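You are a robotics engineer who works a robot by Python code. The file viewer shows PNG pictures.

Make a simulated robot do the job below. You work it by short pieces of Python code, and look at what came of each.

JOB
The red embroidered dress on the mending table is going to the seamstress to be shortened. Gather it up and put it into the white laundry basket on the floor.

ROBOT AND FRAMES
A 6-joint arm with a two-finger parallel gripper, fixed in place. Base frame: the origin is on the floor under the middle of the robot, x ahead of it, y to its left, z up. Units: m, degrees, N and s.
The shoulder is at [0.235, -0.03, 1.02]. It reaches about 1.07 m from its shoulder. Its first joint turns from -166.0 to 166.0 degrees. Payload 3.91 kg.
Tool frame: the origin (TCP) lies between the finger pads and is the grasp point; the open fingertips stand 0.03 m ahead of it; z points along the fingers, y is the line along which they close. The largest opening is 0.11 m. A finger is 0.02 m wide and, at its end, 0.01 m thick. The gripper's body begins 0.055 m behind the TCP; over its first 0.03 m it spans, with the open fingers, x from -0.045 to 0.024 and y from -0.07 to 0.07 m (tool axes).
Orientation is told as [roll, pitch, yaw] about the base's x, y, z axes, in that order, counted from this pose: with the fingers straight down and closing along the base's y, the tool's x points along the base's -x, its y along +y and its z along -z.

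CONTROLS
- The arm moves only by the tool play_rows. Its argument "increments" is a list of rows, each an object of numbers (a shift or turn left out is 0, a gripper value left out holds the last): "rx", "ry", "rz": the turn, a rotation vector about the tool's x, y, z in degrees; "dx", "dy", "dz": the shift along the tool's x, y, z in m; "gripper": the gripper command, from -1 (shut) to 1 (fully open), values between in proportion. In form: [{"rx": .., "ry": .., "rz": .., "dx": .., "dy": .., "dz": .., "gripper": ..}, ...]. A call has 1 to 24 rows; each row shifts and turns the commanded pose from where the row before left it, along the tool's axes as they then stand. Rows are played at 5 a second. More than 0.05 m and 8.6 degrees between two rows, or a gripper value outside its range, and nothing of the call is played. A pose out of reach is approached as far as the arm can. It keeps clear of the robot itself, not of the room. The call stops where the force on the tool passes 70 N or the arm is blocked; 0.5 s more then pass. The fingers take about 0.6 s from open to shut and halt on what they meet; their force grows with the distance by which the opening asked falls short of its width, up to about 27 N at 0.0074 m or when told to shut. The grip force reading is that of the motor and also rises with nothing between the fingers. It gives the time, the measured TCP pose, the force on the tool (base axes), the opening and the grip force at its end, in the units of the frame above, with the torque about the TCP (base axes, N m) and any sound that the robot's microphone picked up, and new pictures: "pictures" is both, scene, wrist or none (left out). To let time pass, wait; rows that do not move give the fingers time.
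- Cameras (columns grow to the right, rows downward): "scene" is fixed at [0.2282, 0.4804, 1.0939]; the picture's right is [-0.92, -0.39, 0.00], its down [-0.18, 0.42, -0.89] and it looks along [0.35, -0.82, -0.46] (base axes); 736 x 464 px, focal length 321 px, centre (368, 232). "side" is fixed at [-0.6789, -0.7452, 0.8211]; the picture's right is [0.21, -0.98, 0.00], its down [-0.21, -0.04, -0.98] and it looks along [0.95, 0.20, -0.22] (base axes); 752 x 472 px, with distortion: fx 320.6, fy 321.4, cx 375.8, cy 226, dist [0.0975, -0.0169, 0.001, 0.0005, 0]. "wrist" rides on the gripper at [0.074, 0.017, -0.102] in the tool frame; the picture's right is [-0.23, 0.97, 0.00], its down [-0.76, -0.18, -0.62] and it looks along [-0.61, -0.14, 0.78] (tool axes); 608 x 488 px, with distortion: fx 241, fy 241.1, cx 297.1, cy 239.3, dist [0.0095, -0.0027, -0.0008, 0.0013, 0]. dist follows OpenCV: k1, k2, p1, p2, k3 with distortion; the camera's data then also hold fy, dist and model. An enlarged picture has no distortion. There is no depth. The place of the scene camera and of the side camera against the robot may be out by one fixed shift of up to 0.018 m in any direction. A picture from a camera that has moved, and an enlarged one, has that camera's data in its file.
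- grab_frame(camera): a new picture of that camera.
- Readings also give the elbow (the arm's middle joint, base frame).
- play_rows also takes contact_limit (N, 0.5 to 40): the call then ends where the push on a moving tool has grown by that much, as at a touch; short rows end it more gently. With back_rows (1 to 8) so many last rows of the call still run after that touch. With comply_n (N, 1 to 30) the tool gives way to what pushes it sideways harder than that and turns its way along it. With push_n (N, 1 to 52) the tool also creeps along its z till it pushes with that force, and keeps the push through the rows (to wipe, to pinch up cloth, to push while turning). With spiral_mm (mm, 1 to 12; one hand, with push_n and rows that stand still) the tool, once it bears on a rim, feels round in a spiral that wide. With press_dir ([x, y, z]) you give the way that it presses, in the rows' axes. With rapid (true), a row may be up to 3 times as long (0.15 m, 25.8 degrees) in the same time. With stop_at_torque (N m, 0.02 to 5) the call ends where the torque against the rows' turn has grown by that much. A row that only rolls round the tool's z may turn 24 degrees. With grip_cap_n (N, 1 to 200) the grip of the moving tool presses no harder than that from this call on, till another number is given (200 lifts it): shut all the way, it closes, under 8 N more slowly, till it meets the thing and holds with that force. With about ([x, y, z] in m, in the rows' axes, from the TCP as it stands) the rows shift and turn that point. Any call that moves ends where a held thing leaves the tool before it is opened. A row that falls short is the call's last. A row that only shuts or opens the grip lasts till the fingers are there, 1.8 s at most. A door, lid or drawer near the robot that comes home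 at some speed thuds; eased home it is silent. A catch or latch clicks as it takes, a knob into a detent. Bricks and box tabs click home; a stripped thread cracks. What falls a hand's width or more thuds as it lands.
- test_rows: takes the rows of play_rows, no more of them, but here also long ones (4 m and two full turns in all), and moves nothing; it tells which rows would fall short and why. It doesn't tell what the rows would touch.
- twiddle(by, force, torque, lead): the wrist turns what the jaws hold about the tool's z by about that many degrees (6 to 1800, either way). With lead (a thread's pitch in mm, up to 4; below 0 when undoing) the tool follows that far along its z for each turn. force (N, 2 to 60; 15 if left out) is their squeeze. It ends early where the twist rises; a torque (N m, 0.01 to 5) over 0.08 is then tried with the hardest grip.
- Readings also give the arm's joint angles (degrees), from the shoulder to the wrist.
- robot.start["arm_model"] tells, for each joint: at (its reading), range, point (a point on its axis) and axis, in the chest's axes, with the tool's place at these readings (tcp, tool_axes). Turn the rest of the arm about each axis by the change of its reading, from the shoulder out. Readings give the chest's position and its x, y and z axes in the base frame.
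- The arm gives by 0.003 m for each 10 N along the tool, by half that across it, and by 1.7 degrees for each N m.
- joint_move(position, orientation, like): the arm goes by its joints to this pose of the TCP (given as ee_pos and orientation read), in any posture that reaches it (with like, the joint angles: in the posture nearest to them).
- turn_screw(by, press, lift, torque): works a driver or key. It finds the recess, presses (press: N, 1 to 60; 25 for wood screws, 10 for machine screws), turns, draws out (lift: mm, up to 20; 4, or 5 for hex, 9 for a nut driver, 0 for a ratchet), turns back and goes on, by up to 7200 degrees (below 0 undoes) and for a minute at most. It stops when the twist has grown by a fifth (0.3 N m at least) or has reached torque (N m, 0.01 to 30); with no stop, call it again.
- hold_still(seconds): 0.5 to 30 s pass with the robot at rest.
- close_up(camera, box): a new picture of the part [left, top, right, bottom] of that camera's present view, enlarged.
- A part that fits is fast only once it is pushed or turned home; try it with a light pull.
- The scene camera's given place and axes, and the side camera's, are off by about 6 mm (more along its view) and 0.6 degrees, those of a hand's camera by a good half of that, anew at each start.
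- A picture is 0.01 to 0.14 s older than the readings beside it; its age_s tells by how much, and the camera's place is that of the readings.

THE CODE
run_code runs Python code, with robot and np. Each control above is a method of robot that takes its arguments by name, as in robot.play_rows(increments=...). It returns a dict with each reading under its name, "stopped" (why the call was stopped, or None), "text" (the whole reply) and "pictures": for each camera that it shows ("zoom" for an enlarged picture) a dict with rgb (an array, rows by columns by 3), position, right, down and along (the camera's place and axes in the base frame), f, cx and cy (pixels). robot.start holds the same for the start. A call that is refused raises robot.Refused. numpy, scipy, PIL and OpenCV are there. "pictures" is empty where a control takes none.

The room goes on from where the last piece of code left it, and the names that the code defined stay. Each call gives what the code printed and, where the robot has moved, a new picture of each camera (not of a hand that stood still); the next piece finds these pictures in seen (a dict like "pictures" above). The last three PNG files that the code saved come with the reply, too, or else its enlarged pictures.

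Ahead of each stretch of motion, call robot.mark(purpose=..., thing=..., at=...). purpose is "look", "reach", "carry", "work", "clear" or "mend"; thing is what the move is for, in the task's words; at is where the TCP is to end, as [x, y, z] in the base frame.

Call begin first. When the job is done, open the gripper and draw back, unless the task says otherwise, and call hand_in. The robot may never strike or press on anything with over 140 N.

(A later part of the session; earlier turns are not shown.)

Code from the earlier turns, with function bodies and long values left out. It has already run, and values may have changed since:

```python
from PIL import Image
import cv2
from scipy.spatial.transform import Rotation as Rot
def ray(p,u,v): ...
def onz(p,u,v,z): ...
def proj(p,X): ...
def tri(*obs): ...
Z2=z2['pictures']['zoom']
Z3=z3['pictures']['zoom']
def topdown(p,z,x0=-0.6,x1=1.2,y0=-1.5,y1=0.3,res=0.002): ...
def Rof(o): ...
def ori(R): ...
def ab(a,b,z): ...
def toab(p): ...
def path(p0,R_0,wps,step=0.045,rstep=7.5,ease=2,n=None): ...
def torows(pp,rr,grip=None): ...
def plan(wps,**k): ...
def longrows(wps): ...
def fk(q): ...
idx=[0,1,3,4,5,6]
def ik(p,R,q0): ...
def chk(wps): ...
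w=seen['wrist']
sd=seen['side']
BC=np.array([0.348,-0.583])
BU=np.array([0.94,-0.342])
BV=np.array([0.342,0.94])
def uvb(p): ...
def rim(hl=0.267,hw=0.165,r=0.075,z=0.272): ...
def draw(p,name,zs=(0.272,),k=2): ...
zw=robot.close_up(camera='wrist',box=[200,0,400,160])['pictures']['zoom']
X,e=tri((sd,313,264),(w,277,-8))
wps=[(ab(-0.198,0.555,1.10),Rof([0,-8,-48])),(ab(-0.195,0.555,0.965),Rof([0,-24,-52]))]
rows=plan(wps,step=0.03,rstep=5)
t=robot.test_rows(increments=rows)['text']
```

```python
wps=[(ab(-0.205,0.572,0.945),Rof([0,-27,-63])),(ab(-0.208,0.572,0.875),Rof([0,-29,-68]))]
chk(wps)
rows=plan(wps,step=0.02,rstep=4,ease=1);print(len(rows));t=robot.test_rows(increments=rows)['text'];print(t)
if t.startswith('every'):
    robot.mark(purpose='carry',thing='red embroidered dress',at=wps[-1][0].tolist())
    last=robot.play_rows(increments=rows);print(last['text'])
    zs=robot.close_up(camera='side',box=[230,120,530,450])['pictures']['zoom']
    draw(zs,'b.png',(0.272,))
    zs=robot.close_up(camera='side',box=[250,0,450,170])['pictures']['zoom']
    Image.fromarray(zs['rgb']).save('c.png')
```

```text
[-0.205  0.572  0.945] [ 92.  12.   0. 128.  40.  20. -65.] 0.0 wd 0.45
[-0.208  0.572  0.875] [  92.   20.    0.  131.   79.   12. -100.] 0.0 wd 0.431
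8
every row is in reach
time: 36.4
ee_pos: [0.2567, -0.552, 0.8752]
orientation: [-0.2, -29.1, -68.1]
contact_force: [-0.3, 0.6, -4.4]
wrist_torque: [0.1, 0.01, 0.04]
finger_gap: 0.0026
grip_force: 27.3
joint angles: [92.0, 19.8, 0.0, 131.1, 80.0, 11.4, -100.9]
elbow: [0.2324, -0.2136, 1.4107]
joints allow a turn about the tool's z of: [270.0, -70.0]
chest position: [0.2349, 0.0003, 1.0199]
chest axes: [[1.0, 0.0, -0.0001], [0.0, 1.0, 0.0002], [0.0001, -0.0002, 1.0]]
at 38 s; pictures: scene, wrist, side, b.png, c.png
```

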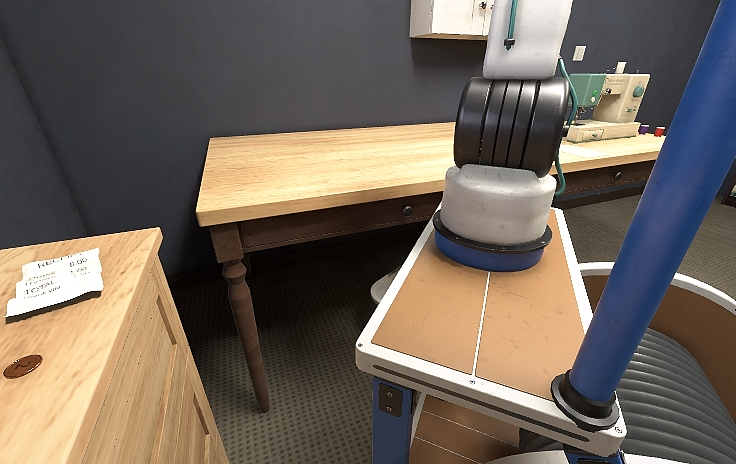

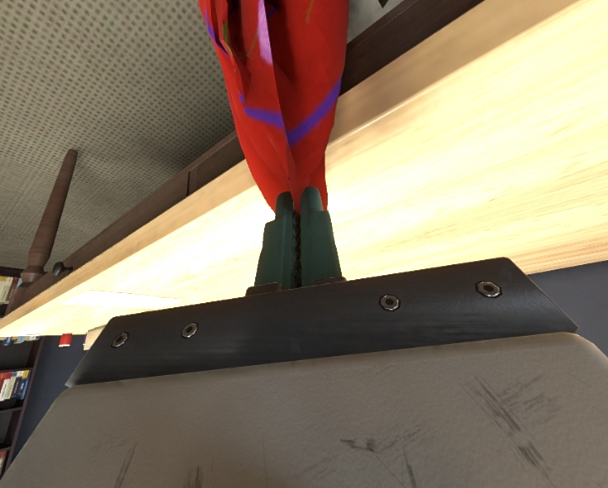

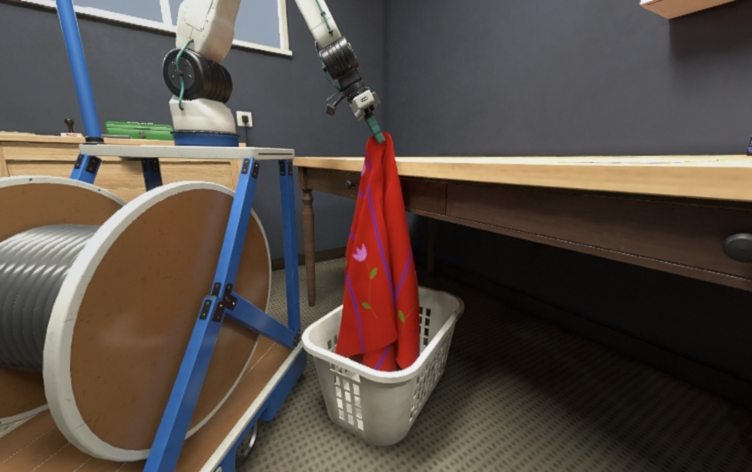

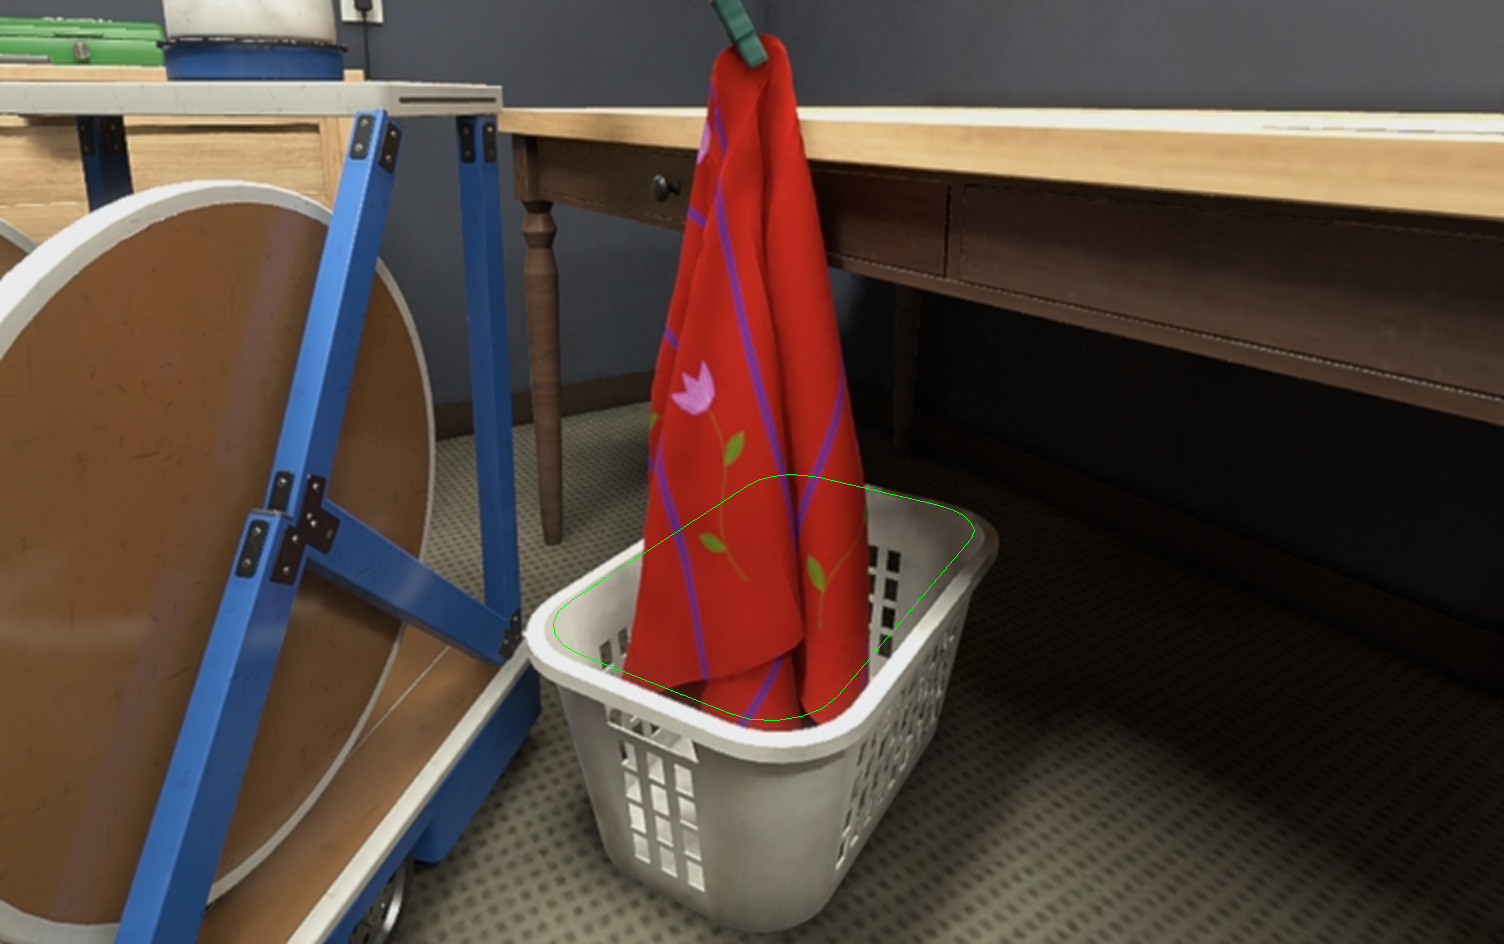

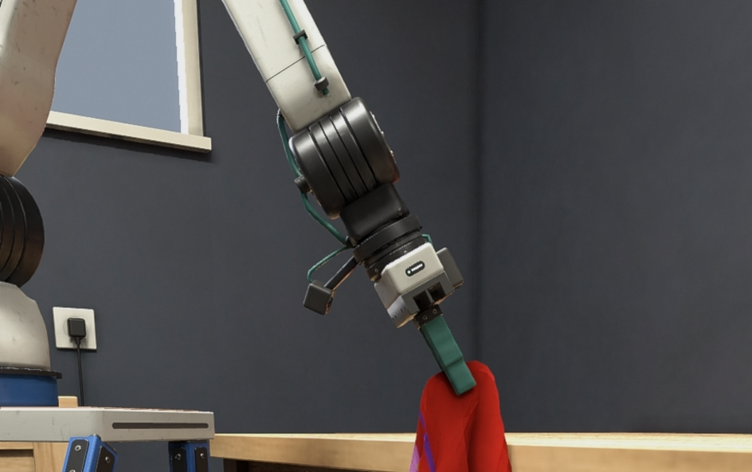

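```python
def Rl(lean,az,yaw):
    ax=np.array([np.sin(np.radians(az)),-np.cos(np.radians(az)),0])
    return Rot.from_rotvec(ax*np.radians(lean)).as_matrix()@Rof([0,0,yaw])
def dtab(p):
    a,b,z=toab(p);ds=[]
    for b0,z0,z1 in((0.596,0.755,0.80),(0.625,0.645,0.755)):
        db=max(b0-b,0);dz=max(z0-z,z-z1,0);ds.append(np.hypot(db,dz))
    return min(ds)
hand=np.array([[x,y,z] for x in(-0.047,0.03) for y in np.linspace(-0.078,0.078,5) for z in np.linspace(-0.055,-0.12,4)]+[[x,y,z] for x in(-.012,.012) for y in(-.018,.018) for z in np.linspace(-.055,.03,5)])
def clear(pp,rr):
    q=last['joint angles']
    for p,R in zip(pp,rr):
        q,e=ik(p,R,q);_,_,pts=fk(q)
        dh=min(dtab(p+R@h) for h in hand)
        df=min(dtab(pts[4]+(pts[5]-pts[4])*t) for t in np.linspace(-.4,1,20))-0.05
        dw=dtab(pts[5])-0.07
        print(toab(p).round(3),uvb(p)[:2],q[idx].round(0),round(e,4),'hand %.3f fore %.3f wrist %.3f'%(dh,df,dw),'cam',(p+R@[0.09,0.017,-0.102]).round(2))
print(ori(Rl(29,-68,-68)))
wps=[(ab(-0.212,0.535,0.82),Rl(27,-62,-63)),(ab(-0.215,0.522,0.72),Rl(26,-45,-55)),(ab(-0.215,0.535,0.60),Rl(29,-32,-52)),(ab(-0.2,0.59,0.48),Rl(38,-27,-52))]
pp,rr=path(np.array(last['ee_pos']),Rof(last['orientation']),wps,step=0.028,rstep=4)
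clear(pp,rr)
print()
wp2=wps+[(ab(-0.185,0.63,0.38),Rl(40,-22,-52)),(ab(-0.18,0.645,0.29),Rl(38,-17,-52))]
clear([w[0] for w in wp2],[w[1] for w in wp2])
rows=torows(pp,rr);print(robot.test_rows(increments=rows)['text'])
w=seen['wrist'];print([toab(onz(w,*uv,0.798)).round(3) for uv in [(500,60),(400,112),(200,218),(100,272)]])
```

```text
[ 6.36110936e-15 -2.90000000e+01 -6.80000000e+01]
[-0.209  0.572  0.875] [-0.096 -0.002] [  92.   20.  131.   80.   11. -101.] 0.0 hand 0.045 fore 0.229 wrist 0.209 cam [ 0.22 -0.43  0.92]
[-0.209  0.566  0.869] [-0.102  0.   ] [  93.   20.  132.   83.   12. -105.] 0.0 hand 0.042 fore 0.226 wrist 0.206 cam [ 0.22 -0.42  0.91]
[-0.21   0.554  0.855] [-0.113  0.004] [  94.   22.  132.   87.   13. -112.] 0.0 hand 0.037 fore 0.220 wrist 0.200 cam [ 0.21 -0.42  0.9 ]
[-0.211  0.54   0.833] [-0.126  0.009] [  96.   24.  133.   93.   14. -122.] 0.0 hand 0.030 fore 0.210 wrist 0.190 cam [ 0.19 -0.41  0.88]
[-0.213  0.532  0.808] [-0.134  0.011] [  98.   28.  133.   97.   16. -130.] 0.0 hand 0.035 fore 0.195 wrist 0.175 cam [ 0.18 -0.41  0.86]
[-0.214  0.527  0.782] [-0.139  0.012] [  99.   31.  132.   99.   18. -136.] 0.0 hand 0.041 fore 0.179 wrist 0.159 cam [ 0.17 -0.41  0.83]
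[-0.215  0.524  0.756] [-0.142  0.013] [ 100.   35.  130.  101.   20. -140.] 0.0 hand 0.049 fore 0.164 wrist 0.144 cam [ 0.16 -0.41  0.81]
[-0.215  0.522  0.73 ] [-0.144  0.013] [ 101.   39.  129.  101.   21. -144.] 0.0 hand 0.043 fore 0.150 wrist 0.130 cam [ 0.16 -0.41  0.78]
[-0.215  0.522  0.703] [-0.144  0.013] [ 101.   43.  127.  102.   23. -147.] 0.0 hand 0.045 fore 0.136 wrist 0.116 cam [ 0.15 -0.41  0.76]
[-0.215  0.524  0.677] [-0.142  0.012] [ 101.   47.  125.  104.   24. -150.] 0.0 hand 0.045 fore 0.125 wrist 0.105 cam [ 0.15 -0.42  0.73]
[-0.215  0.527  0.651] [-0.14   0.011] [ 102.   51.  123.  105.   26. -152.] 0.0 hand 0.050 fore 0.116 wrist 0.096 cam [ 0.15 -0.42  0.7 ]
[-0.215  0.531  0.624] [-0.136  0.009] [ 102.   55.  120.  105.   27. -153.] 0.0 hand 0.060 fore 0.111 wrist 0.091 cam [ 0.15 -0.42  0.68]
[-0.215  0.535  0.598] [-0.132  0.008] [ 102.   59.  117.  104.   28. -153.] 0.0 hand 0.068 fore 0.108 wrist 0.088 cam [ 0.15 -0.43  0.65]
[-0.214  0.542  0.573] [-0.126  0.006] [ 102.   63.  115.  105.   30. -155.] 0.0 hand 0.064 fore 0.106 wrist 0.086 cam [ 0.15 -0.43  0.62]
[-0.211  0.551  0.548] [-0.116  0.004] [ 101.   67.  112.  106.   32. -155.] 0.0 hand 0.059 fore 0.102 wrist 0.086 cam [ 0.16 -0.44  0.59]
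[-0.208  0.563  0.525] [-0.104  0.002] [ 101.   71.  108.  107.   34. -155.] 0.0 hand 0.059 fore 0.095 wrist 0.087 cam [ 0.17 -0.44  0.57]
[-0.204  0.576  0.502] [-0.091  0.   ] [ 100.   74.  105.  107.   36. -155.] 0.0 hand 0.062 fore 0.087 wrist 0.092 cam [ 0.18 -0.45  0.54]
[-0.201  0.585  0.487] [-0.081 -0.001] [  99.   77.  103.  107.   37. -154.] 0.0 hand 0.065 fore 0.080 wrist 0.089 cam [ 0.19 -0.45  0.52]
[-0.2   0.59  0.48] [-0.076 -0.002] [  99.   78.  101.  107.   38. -154.] 0.0 hand 0.066 fore 0.077 wrist 0.085 cam [ 0.19 -0.46  0.51]

[-0.212  0.535  0.82 ] [-0.131  0.011] [  97.   26.  133.   96.   15. -127.] 0.0 hand 0.032 fore 0.202 wrist 0.182 cam [ 0.19 -0.41  0.87]
[-0.215  0.522  0.72 ] [-0.144  0.013] [ 101.   41.  128.  101.   22. -145.] 0.0 hand 0.044 fore 0.144 wrist 0.124 cam [ 0.15 -0.41  0.77]
[-0.215  0.535  0.6  ] [-0.132  0.008] [ 102.   59.  117.  104.   28. -153.] 0.0 hand 0.068 fore 0.108 wrist 0.088 cam [ 0.15 -0.43  0.65]
[-0.2   0.59  0.48] [-0.076 -0.002] [  99.   78.  101.  107.   38. -154.] 0.0 hand 0.066 fore 0.077 wrist 0.085 cam [ 0.19 -0.46  0.51]
[-0.185  0.63   0.38 ] [-0.034 -0.005] [  95.   92.   84.  103.   39. -144.] 0.0 hand 0.125 fore 0.047 wrist 0.089 cam [ 0.23 -0.48  0.41]
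[-0.18   0.645  0.29 ] [-0.018 -0.007] [  93.  105.   65.   91.   37. -129.] 0.0 hand 0.209 fore 0.047 wrist 0.144 cam [ 0.24 -0.49  0.33]
every row is in reach
[array([-0.092,  0.617,  0.798]), array([-0.145,  0.615,  0.798]), array([-0.351,  0.61 ,  0.798]), array([-0.596,  0.606,  0.798])]
at 38 s; pictures: scene, wrist, side
```

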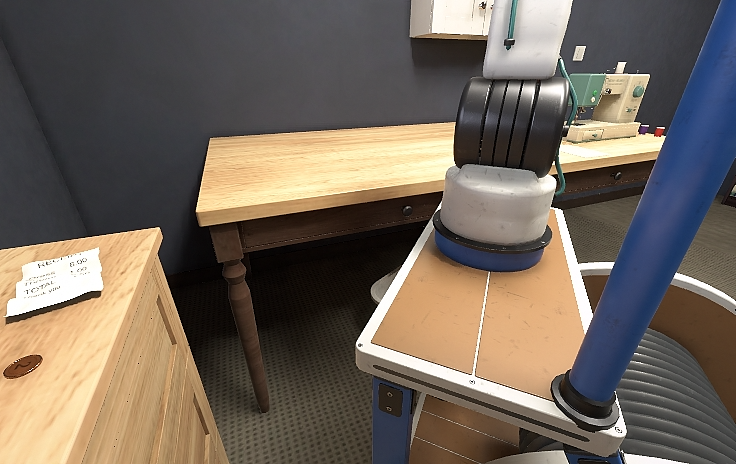

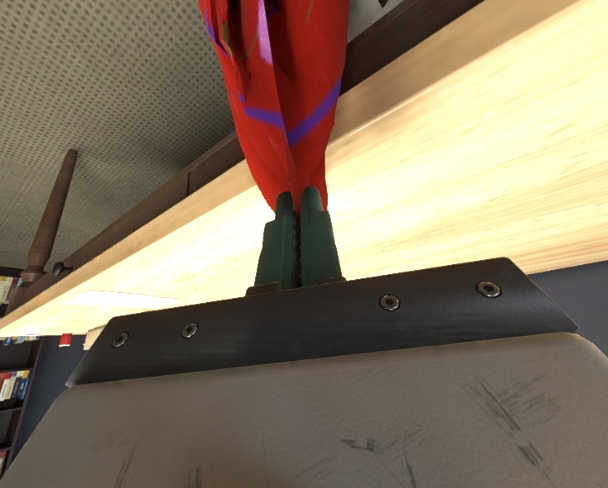

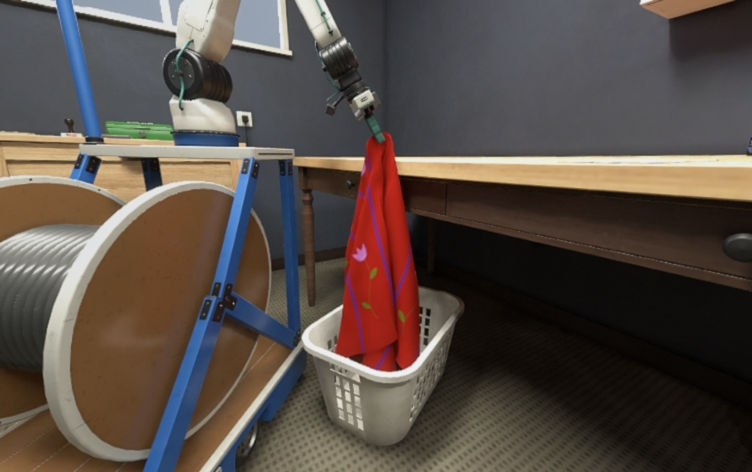

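```python
robot.mark(purpose='carry',thing='red embroidered dress',at=wps[-1][0].tolist())
last=robot.play_rows(increments=rows);print(last['text'])
zs=robot.close_up(camera='side',box=[230,120,530,450])['pictures']['zoom']
draw(zs,'b.png',(0.272,))
```

```text
time: 42.4
ee_pos: [0.2764, -0.5589, 0.4803]
orientation: [18.1, -34.0, -57.8]
contact_force: [0.1, 0.1, -0.7]
wrist_torque: [0.03, 0.05, -0.02]
finger_gap: 0.0022
grip_force: 27.0
joint angles: [98.5, 77.7, 0.0, 101.6, 107.9, 37.8, -154.1]
elbow: [0.1719, -0.4539, 1.0737]
joints allow a turn about the tool's z of: [320.0, -20.0]
chest position: [0.2349, 0.0003, 1.0199]
chest axes: [[1.0, 0.0, -0.0001], [0.0, 1.0, 0.0002], [0.0001, -0.0002, 1.0]]
at 43 s; pictures: scene, wrist, side, b.png
```

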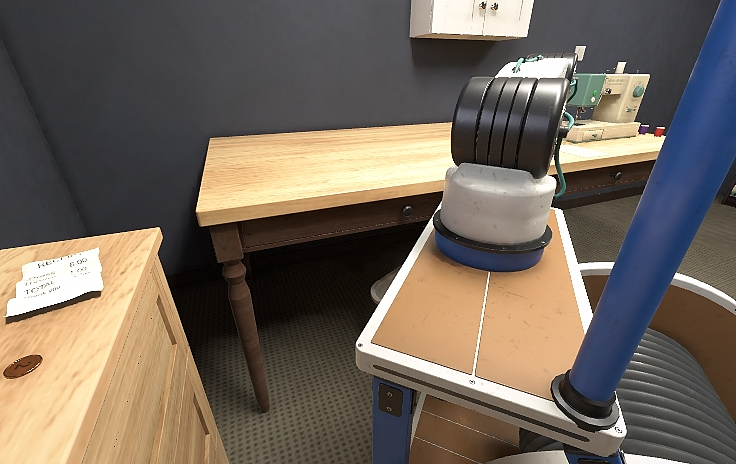

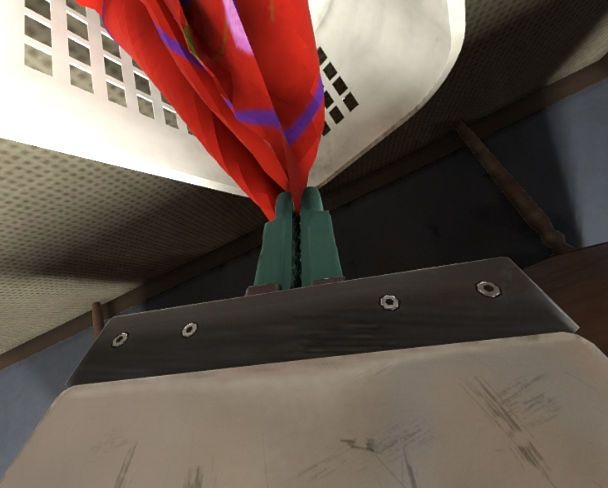

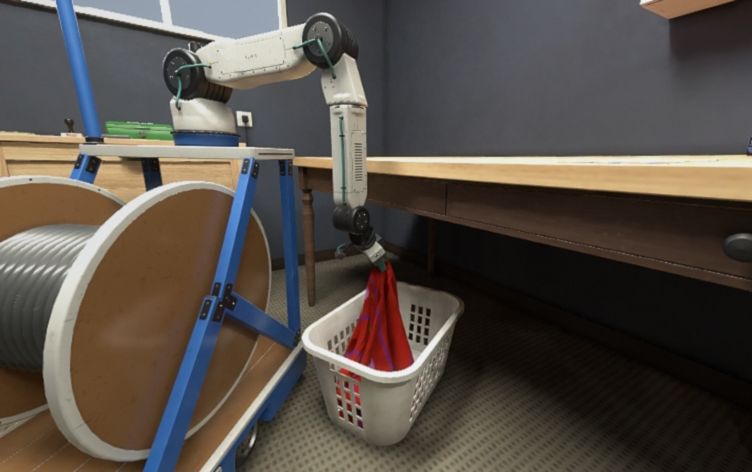

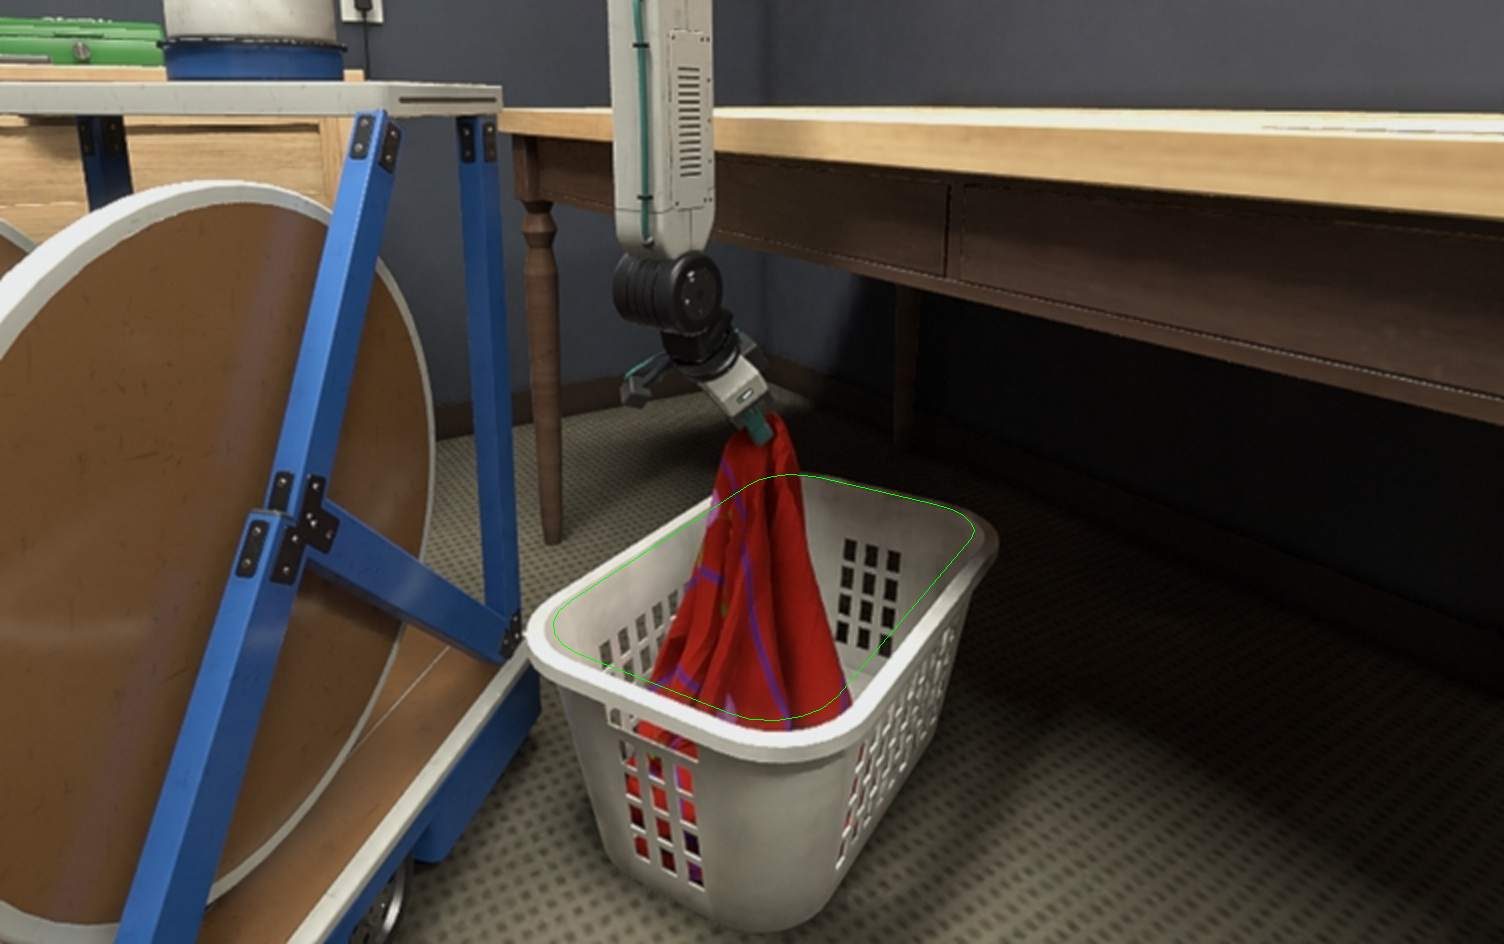

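```python
wps=[(ab(-0.183,0.635,0.38),Rl(43,-22,-52)),(ab(-0.168,0.675,0.27),Rl(45,-18,-52))]
pp,rr=path(np.array(last['ee_pos']),Rof(last['orientation']),wps,step=0.028,rstep=4)
clear(pp,rr)
rows=torows(pp,rr);t=robot.test_rows(increments=rows)['text'];print(t)
if t.startswith('every'):
    robot.mark(purpose='carry',thing='red embroidered dress',at=wps[-1][0].tolist())
    last=robot.play_rows(increments=rows);print(last['text'])
    zs=robot.close_up(camera='side',box=[230,120,530,450])['pictures']['zoom']
    draw(zs,'b.png',(0.272,))
```

```text
[-0.2    0.591  0.48 ] [-0.076 -0.002] [  98.   78.  102.  108.   38. -154.] 0.0 hand 0.065 fore 0.077 wrist 0.085 cam [ 0.19 -0.46  0.51]
[-0.198  0.594  0.473] [-0.072 -0.002] [  98.   79.  100.  108.   38. -153.] 0.0 hand 0.068 fore 0.074 wrist 0.082 cam [ 0.2  -0.46  0.51]
[-0.196  0.601  0.458] [-0.064 -0.003] [  98.   81.   98.  107.   39. -152.] 0.0 hand 0.072 fore 0.069 wrist 0.079 cam [ 0.2  -0.46  0.49]
[-0.192  0.612  0.435] [-0.053 -0.004] [  97.   85.   94.  106.   40. -150.] 0.0 hand 0.083 fore 0.062 wrist 0.078 cam [ 0.21 -0.47  0.47]
[-0.188  0.622  0.412] [-0.042 -0.004] [  96.   88.   89.  105.   41. -148.] 0.0 hand 0.099 fore 0.056 wrist 0.082 cam [ 0.22 -0.47  0.44]
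[-0.184  0.632  0.388] [-0.032 -0.005] [  95.   92.   85.  103.   42. -145.] 0.0 hand 0.119 fore 0.051 wrist 0.091 cam [ 0.23 -0.48  0.42]
[-0.181  0.641  0.365] [-0.022 -0.006] [  95.   95.   80.  102.   42. -143.] 0.0 hand 0.140 fore 0.047 wrist 0.103 cam [ 0.24 -0.48  0.39]
[-0.177  0.65   0.341] [-0.012 -0.007] [  94.   99.   75.  100.   42. -140.] 0.0 hand 0.162 fore 0.044 wrist 0.117 cam [ 0.24 -0.49  0.37]
[-0.174  0.659  0.318] [-0.003 -0.007] [  93.  103.   69.   98.   42. -136.] 0.0 hand 0.184 fore 0.044 wrist 0.134 cam [ 0.25 -0.49  0.34]
[-0.171  0.667  0.294] [ 0.006 -0.008] [  92.  107.   63.   96.   43. -132.] 0.0 hand 0.208 fore 0.046 wrist 0.153 cam [ 0.26 -0.49  0.32]
[-0.169  0.672  0.278] [ 0.012 -0.008] [  92.  110.   58.   94.   43. -129.] 0.0 hand 0.224 fore 0.050 wrist 0.166 cam [ 0.26 -0.5   0.3 ]
[-0.168  0.675  0.27 ] [ 0.014 -0.009] [  92.  111.   56.   93.   43. -128.] 0.0 hand 0.232 fore 0.053 wrist 0.173 cam [ 0.27 -0.5   0.3 ]
every row is in reach
time: 45.6
ee_pos: [0.3603, -0.5941, 0.2698]
orientation: [29.3, -36.0, -61.5]
contact_force: [-0.2, 1.1, -0.1]
wrist_torque: [-0.04, -0.01, -0.01]
finger_gap: 0.0022
grip_force: 26.8
joint angles: [91.5, 111.4, 0.0, 55.9, 93.3, 43.1, -128.1]
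elbow: [0.2273, -0.4129, 0.8236]
joints allow a turn about the tool's z of: [300.0, -40.0]
chest position: [0.2349, 0.0003, 1.0199]
chest axes: [[1.0, 0.0, -0.0001], [0.0, 1.0, 0.0002], [0.0001, -0.0002, 1.0]]
at 46 s; pictures: scene, wrist, side, b.png
```

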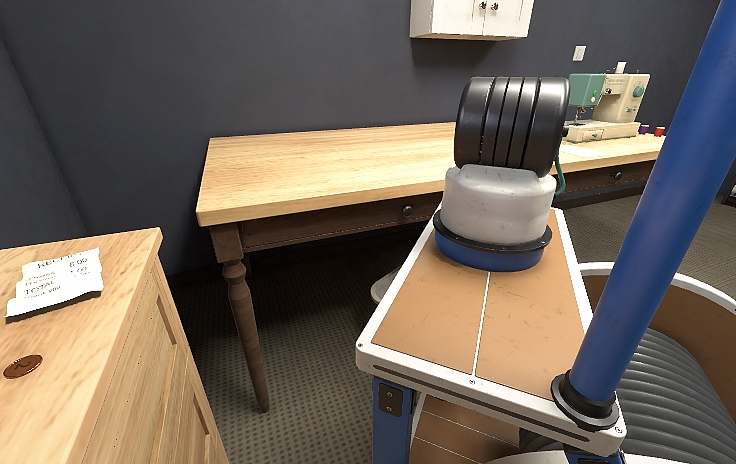

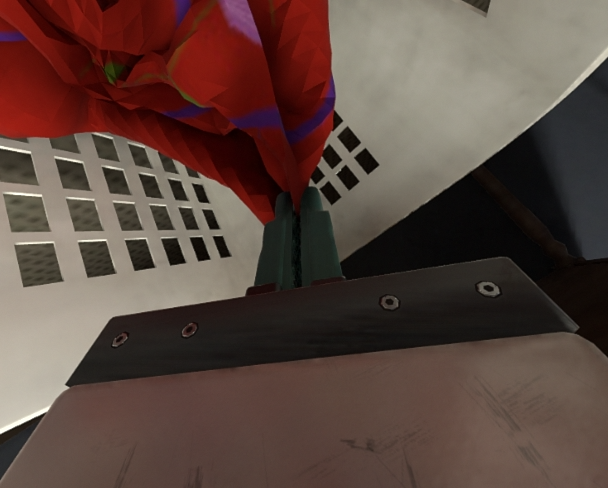

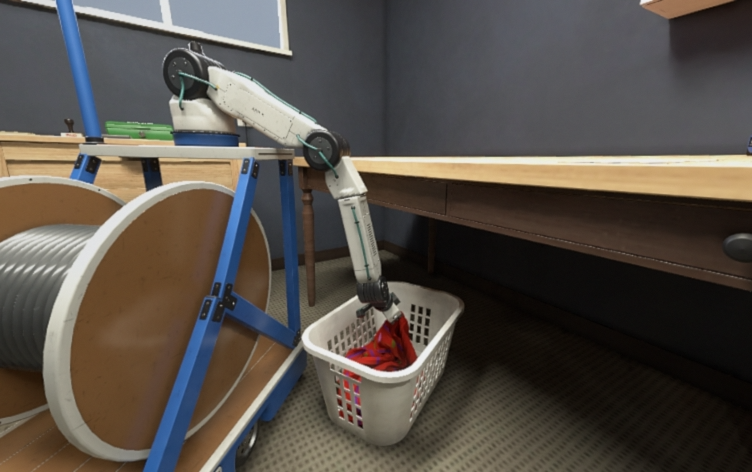

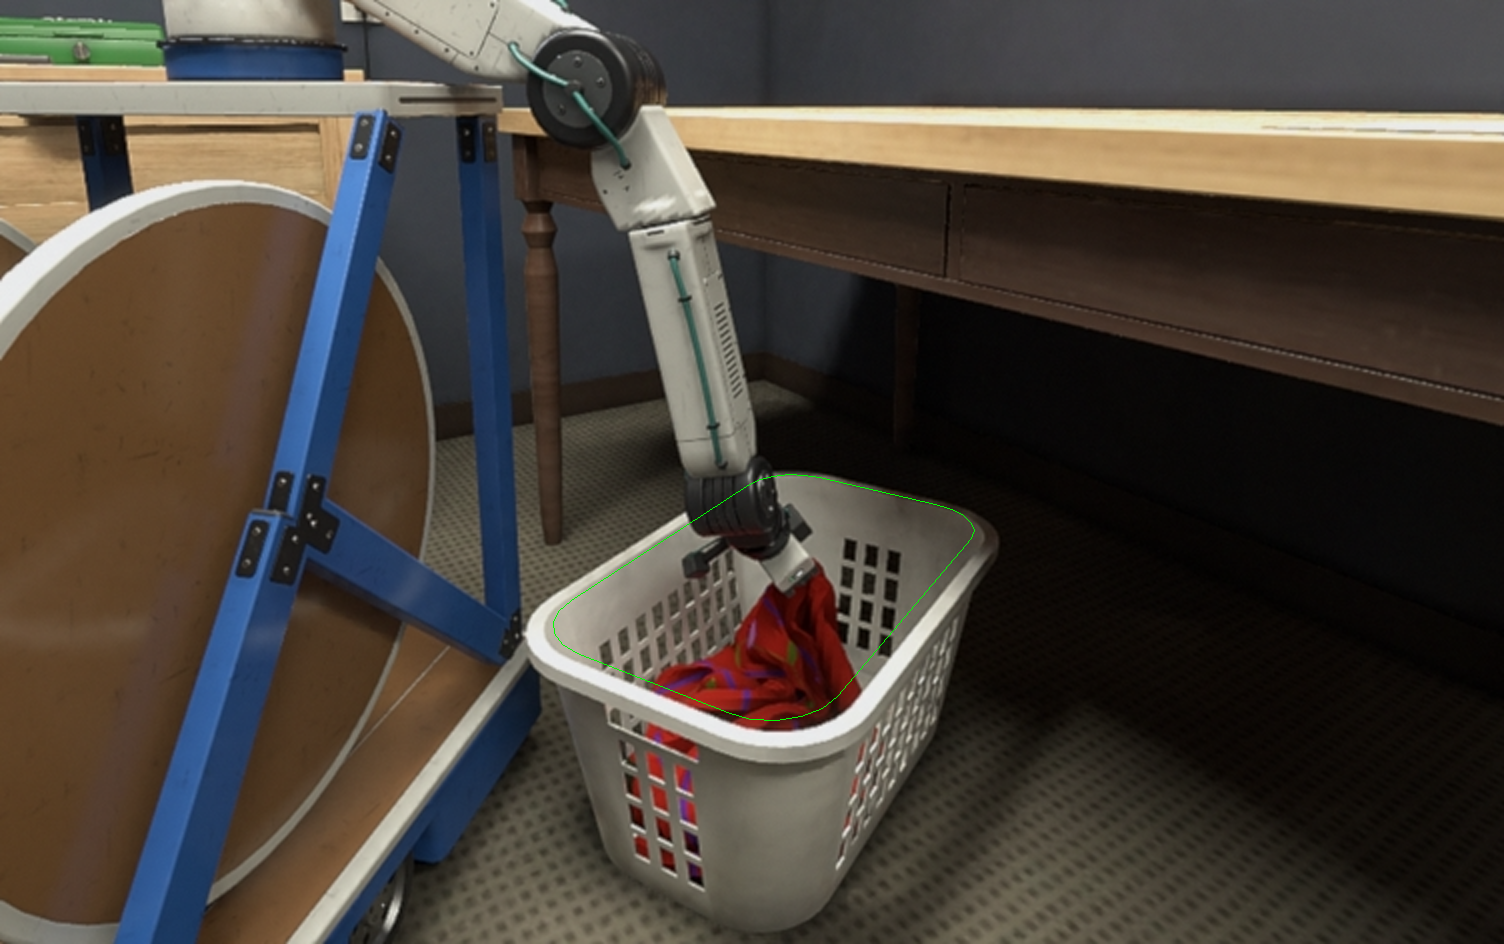

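```python
END=ab(-0.24,0.43,0.92)
robot.mark(purpose='clear',thing='red embroidered dress',at=END.tolist())
last=robot.play_rows(increments=[dict(gripper=1)]);print(last['text'])
hand=np.array([[x,y,z] for x in(-0.047,0.03) for y in np.linspace(-0.078,0.078,5) for z in np.linspace(-0.055,-0.12,4)]+[[x,y,z] for x in(-.012,.012) for y in(-.07,.07) for z in np.linspace(-.055,.03,5)])
wps=[(ab(-0.19,0.615,0.385),Rl(41,-20,-52)),(ab(-0.225,0.50,0.58),Rl(24,-25,-52)),(ab(-0.238,0.45,0.76),Rl(14,-20,-50)),(END,Rl(4,0,-48))]
pp,rr=path(np.array(last['ee_pos']),Rof(last['orientation']),wps,step=0.042,rstep=6)
clear(pp,rr)
rows=torows(pp,rr);t=robot.test_rows(increments=rows)['text'];print(t)
```

```text
time: 47.5
ee_pos: [0.3602, -0.5945, 0.2701]
orientation: [29.3, -36.0, -61.5]
contact_force: [0.4, 1.1, -0.1]
mean force: [0.09, 0.08, 0.02]
wrist_torque: [-0.01, 0.02, 0.0]
finger_gap: 0.1099
grip_force: 0.0
joint angles: [91.5, 111.3, 0.0, 56.0, 93.3, 43.0, -128.1]
elbow: [0.2261, -0.4111, 0.8255]
joints allow a turn about the tool's z of: [300.0, -40.0]
chest position: [0.2349, 0.0003, 1.0199]
chest axes: [[1.0, 0.0, -0.0001], [0.0, 1.0, 0.0002], [0.0001, -0.0002, 1.0]]
[-0.166  0.675  0.27 ] [ 0.015 -0.007] [  91.  111.   56.   93.   43. -128.] 0.0 hand 0.232 fore 0.052 wrist 0.174 cam [ 0.27 -0.5   0.3 ]
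[-0.168  0.669  0.282] [ 0.009 -0.007] [  92.  109.   60.   94.   43. -130.] 0.0 hand 0.219 fore 0.049 wrist 0.163 cam [ 0.26 -0.49  0.31]
[-0.174  0.657  0.307] [-0.005 -0.006] [  93.  104.   67.   96.   42. -134.] 0.0 hand 0.195 fore 0.047 wrist 0.143 cam [ 0.25 -0.49  0.33]
[-0.181  0.638  0.343] [-0.025 -0.005] [  95.   98.   76.   98.   41. -138.] 0.0 hand 0.160 fore 0.051 wrist 0.118 cam [ 0.23 -0.48  0.37]
[-0.189  0.618  0.379] [-0.046 -0.004] [  97.   93.   84.   99.   40. -142.] 0.0 hand 0.128 fore 0.060 wrist 0.101 cam [ 0.21 -0.47  0.41]
[-0.196  0.597  0.415] [-0.068 -0.001] [  98.   87.   91.   99.   38. -144.] 0.0 hand 0.102 fore 0.069 wrist 0.089 cam [ 0.2  -0.46  0.45]
[-0.203  0.575  0.449] [-0.091  0.002] [ 100.   81.   97.   99.   35. -146.] 0.0 hand 0.087 fore 0.082 wrist 0.091 cam [ 0.18 -0.45  0.49]
[-0.21   0.552  0.484] [-0.115  0.005] [ 101.   76.  103.   98.   32. -148.] 0.0 hand 0.084 fore 0.096 wrist 0.104 cam [ 0.16 -0.44  0.53]
[-0.217  0.53   0.519] [-0.137  0.008] [ 103.   70.  108.   97.   29. -148.] 0.0 hand 0.083 fore 0.109 wrist 0.098 cam [ 0.14 -0.43  0.57]
[-0.222  0.511  0.555] [-0.157  0.012] [ 104.   65.  113.   95.   26. -147.] 0.0 hand 0.088 fore 0.120 wrist 0.100 cam [ 0.13 -0.42  0.62]
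[-0.226  0.495  0.594] [-0.174  0.014] [ 105.   59.  117.   90.   23. -142.] 0.0 hand 0.096 fore 0.127 wrist 0.107 cam [ 0.12 -0.41  0.66]
[-0.23   0.481  0.633] [-0.187  0.017] [ 106.   53.  120.   80.   21. -133.] 0.0 hand 0.092 fore 0.135 wrist 0.115 cam [ 0.11 -0.41  0.7 ]
[-0.233  0.47   0.673] [-0.2    0.019] [ 106.   47.  123.   68.   20. -121.] 0.0 hand 0.092 fore 0.149 wrist 0.129 cam [ 0.1  -0.41  0.75]
[-0.236  0.459  0.713] [-0.21   0.021] [ 107.   41.  125.   53.   21. -107.] 0.0 hand 0.100 fore 0.170 wrist 0.150 cam [ 0.09 -0.4   0.79]
[-0.238  0.451  0.754] [-0.218  0.023] [107.  35. 126.  40.  23. -94.] 0.0 hand 0.109 fore 0.195 wrist 0.175 cam [ 0.08 -0.4   0.84]
[-0.239  0.444  0.796] [-0.225  0.025] [106.  30. 127.  28.  26. -82.] 0.0 hand 0.128 fore 0.223 wrist 0.203 cam [ 0.08 -0.4   0.88]
[-0.24   0.438  0.837] [-0.231  0.026] [106.  24. 127.  18.  30. -73.] 0.0 hand 0.138 fore 0.253 wrist 0.233 cam [ 0.08 -0.4   0.93]
[-0.24   0.433  0.878] [-0.235  0.028] [105.  19. 126.  11.  36. -66.] 0.0 hand 0.154 fore 0.286 wrist 0.266 cam [ 0.08 -0.4   0.97]
[-0.24   0.431  0.906] [-0.237  0.029] [105.  16. 125.   7.  39. -62.] 0.0 hand 0.168 fore 0.308 wrist 0.288 cam [ 0.08 -0.4   1.  ]
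[-0.24  0.43  0.92] [-0.238  0.03 ] [104.  15. 125.   6.  41. -61.] 0.0 hand 0.176 fore 0.319 wrist 0.299 cam [ 0.08 -0.4   1.02]
every row is in reach
at 48 s; pictures: scene, wrist, side
```

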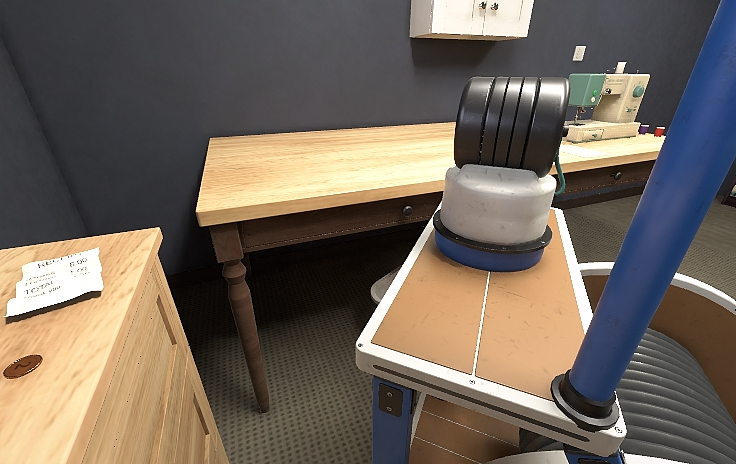

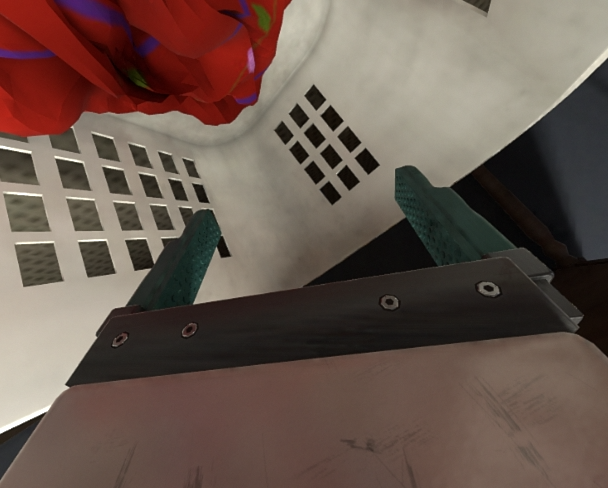

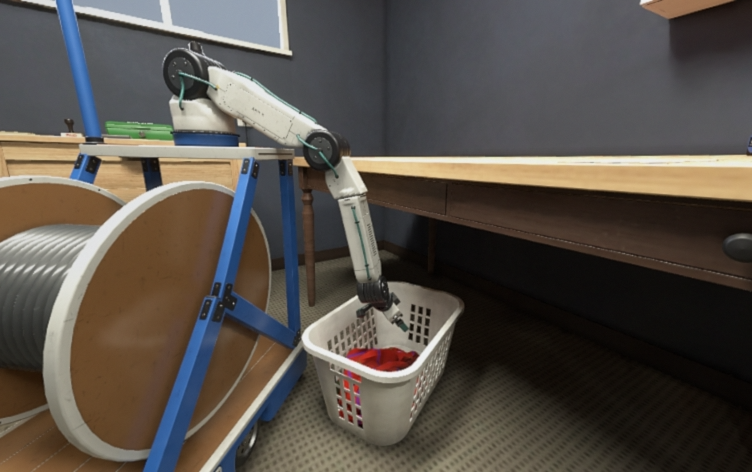

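```python
last=robot.play_rows(increments=rows);print(last['text'])
za=robot.close_up(camera='side',box=[280,260,490,460])['pictures']['zoom']
Image.fromarray(np.hstack([Z2['rgb'],za['rgb']])).save('a.png')
zb=robot.close_up(camera='wrist',box=[190,0,440,220])['pictures']['zoom'];Image.fromarray(zb['rgb']).save('b.png')
zc=robot.close_up(camera='side',box=[480,120,752,200])['pictures']['zoom']
Image.fromarray(np.vstack([Z3['rgb'][150:320],zc['rgb'][150:320]])).save('c.png')
```

```text
time: 52.0
ee_pos: [0.1329, -0.4769, 0.9196]
orientation: [3.4, -2.6, -47.9]
contact_force: [1.1, 0.1, -0.5]
wrist_torque: [0.01, -0.03, 0.03]
finger_gap: 0.1099
grip_force: 0.1
joint angles: [104.7, 15.2, 0.0, 124.3, 6.0, 42.2, -61.4]
elbow: [0.1956, -0.1789, 1.4257]
joints allow a turn about the tool's z of: [230.0, -110.0]
chest position: [0.2349, 0.0004, 1.0199]
chest axes: [[1.0, 0.0, -0.0001], [0.0, 1.0, 0.0001], [0.0001, -0.0001, 1.0]]
at 52 s; pictures: scene, wrist, side, a.png, b.png, c.png
```

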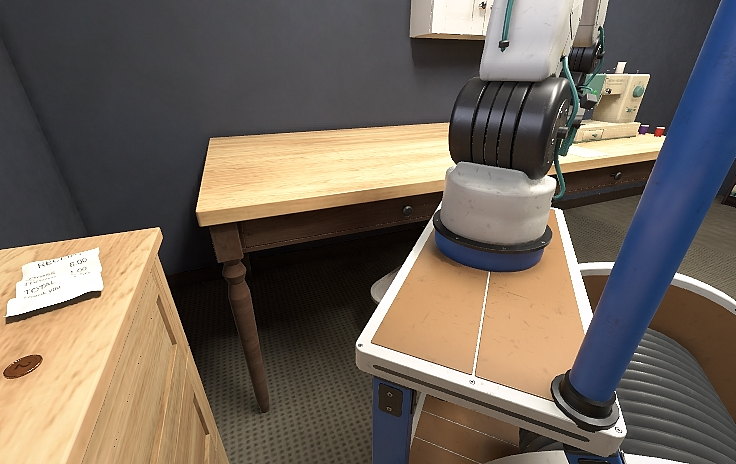

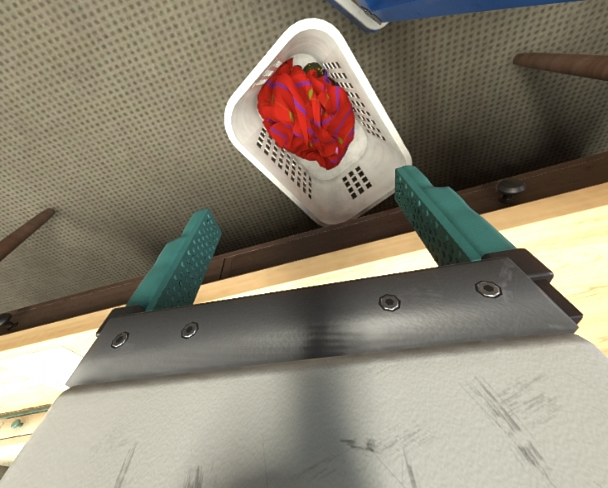

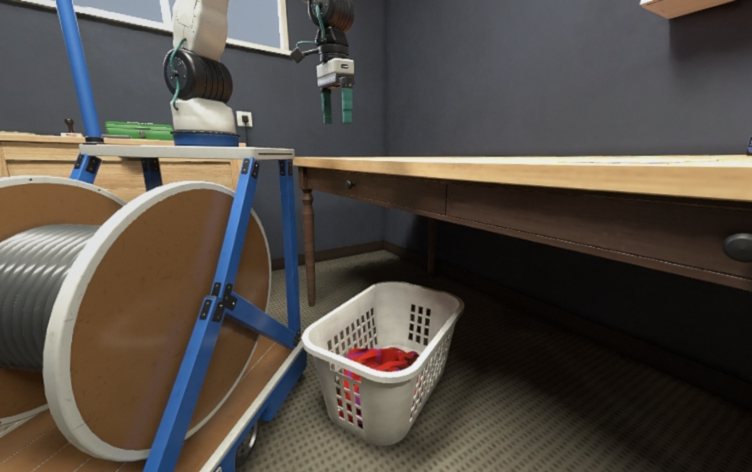

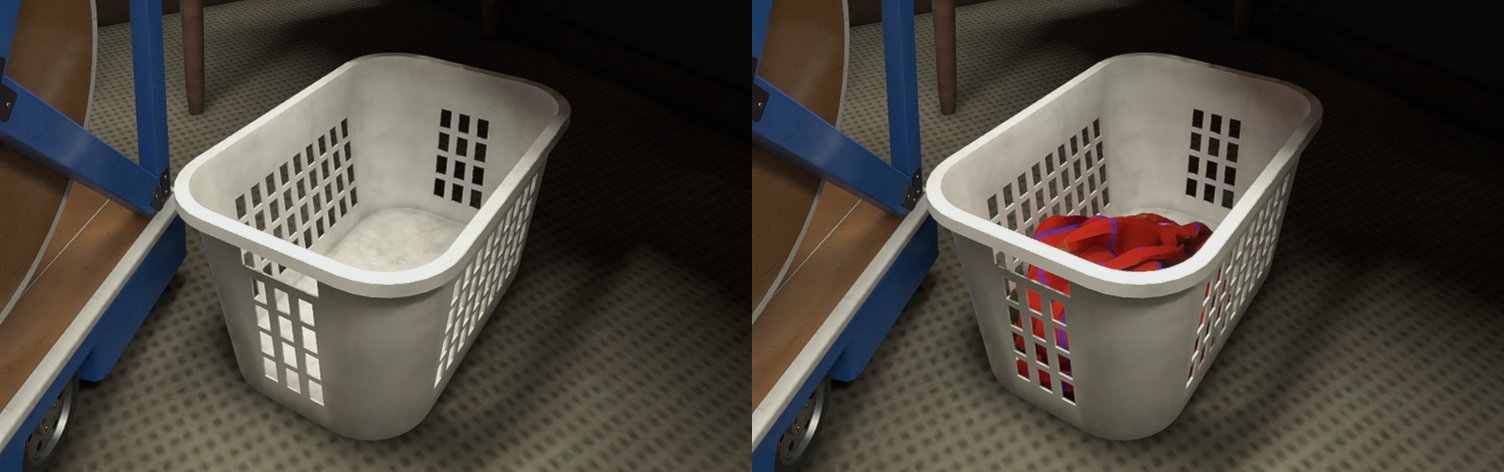

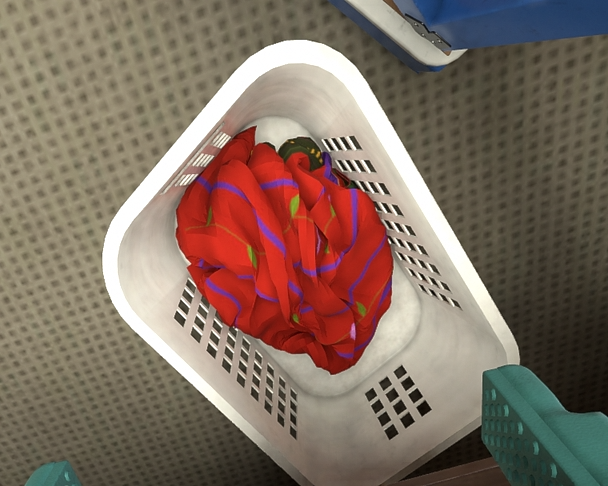

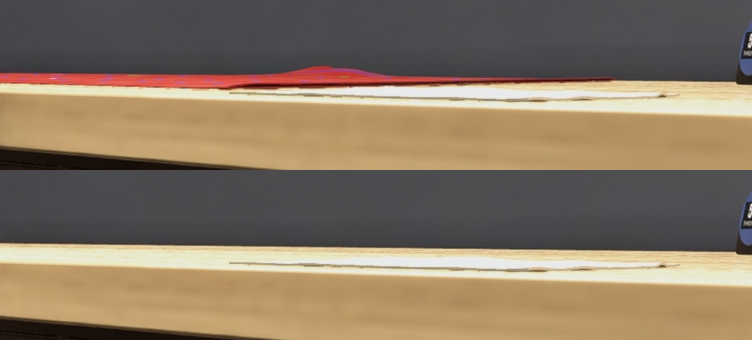

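Request:
hand_in()

```text
Handed in.
```

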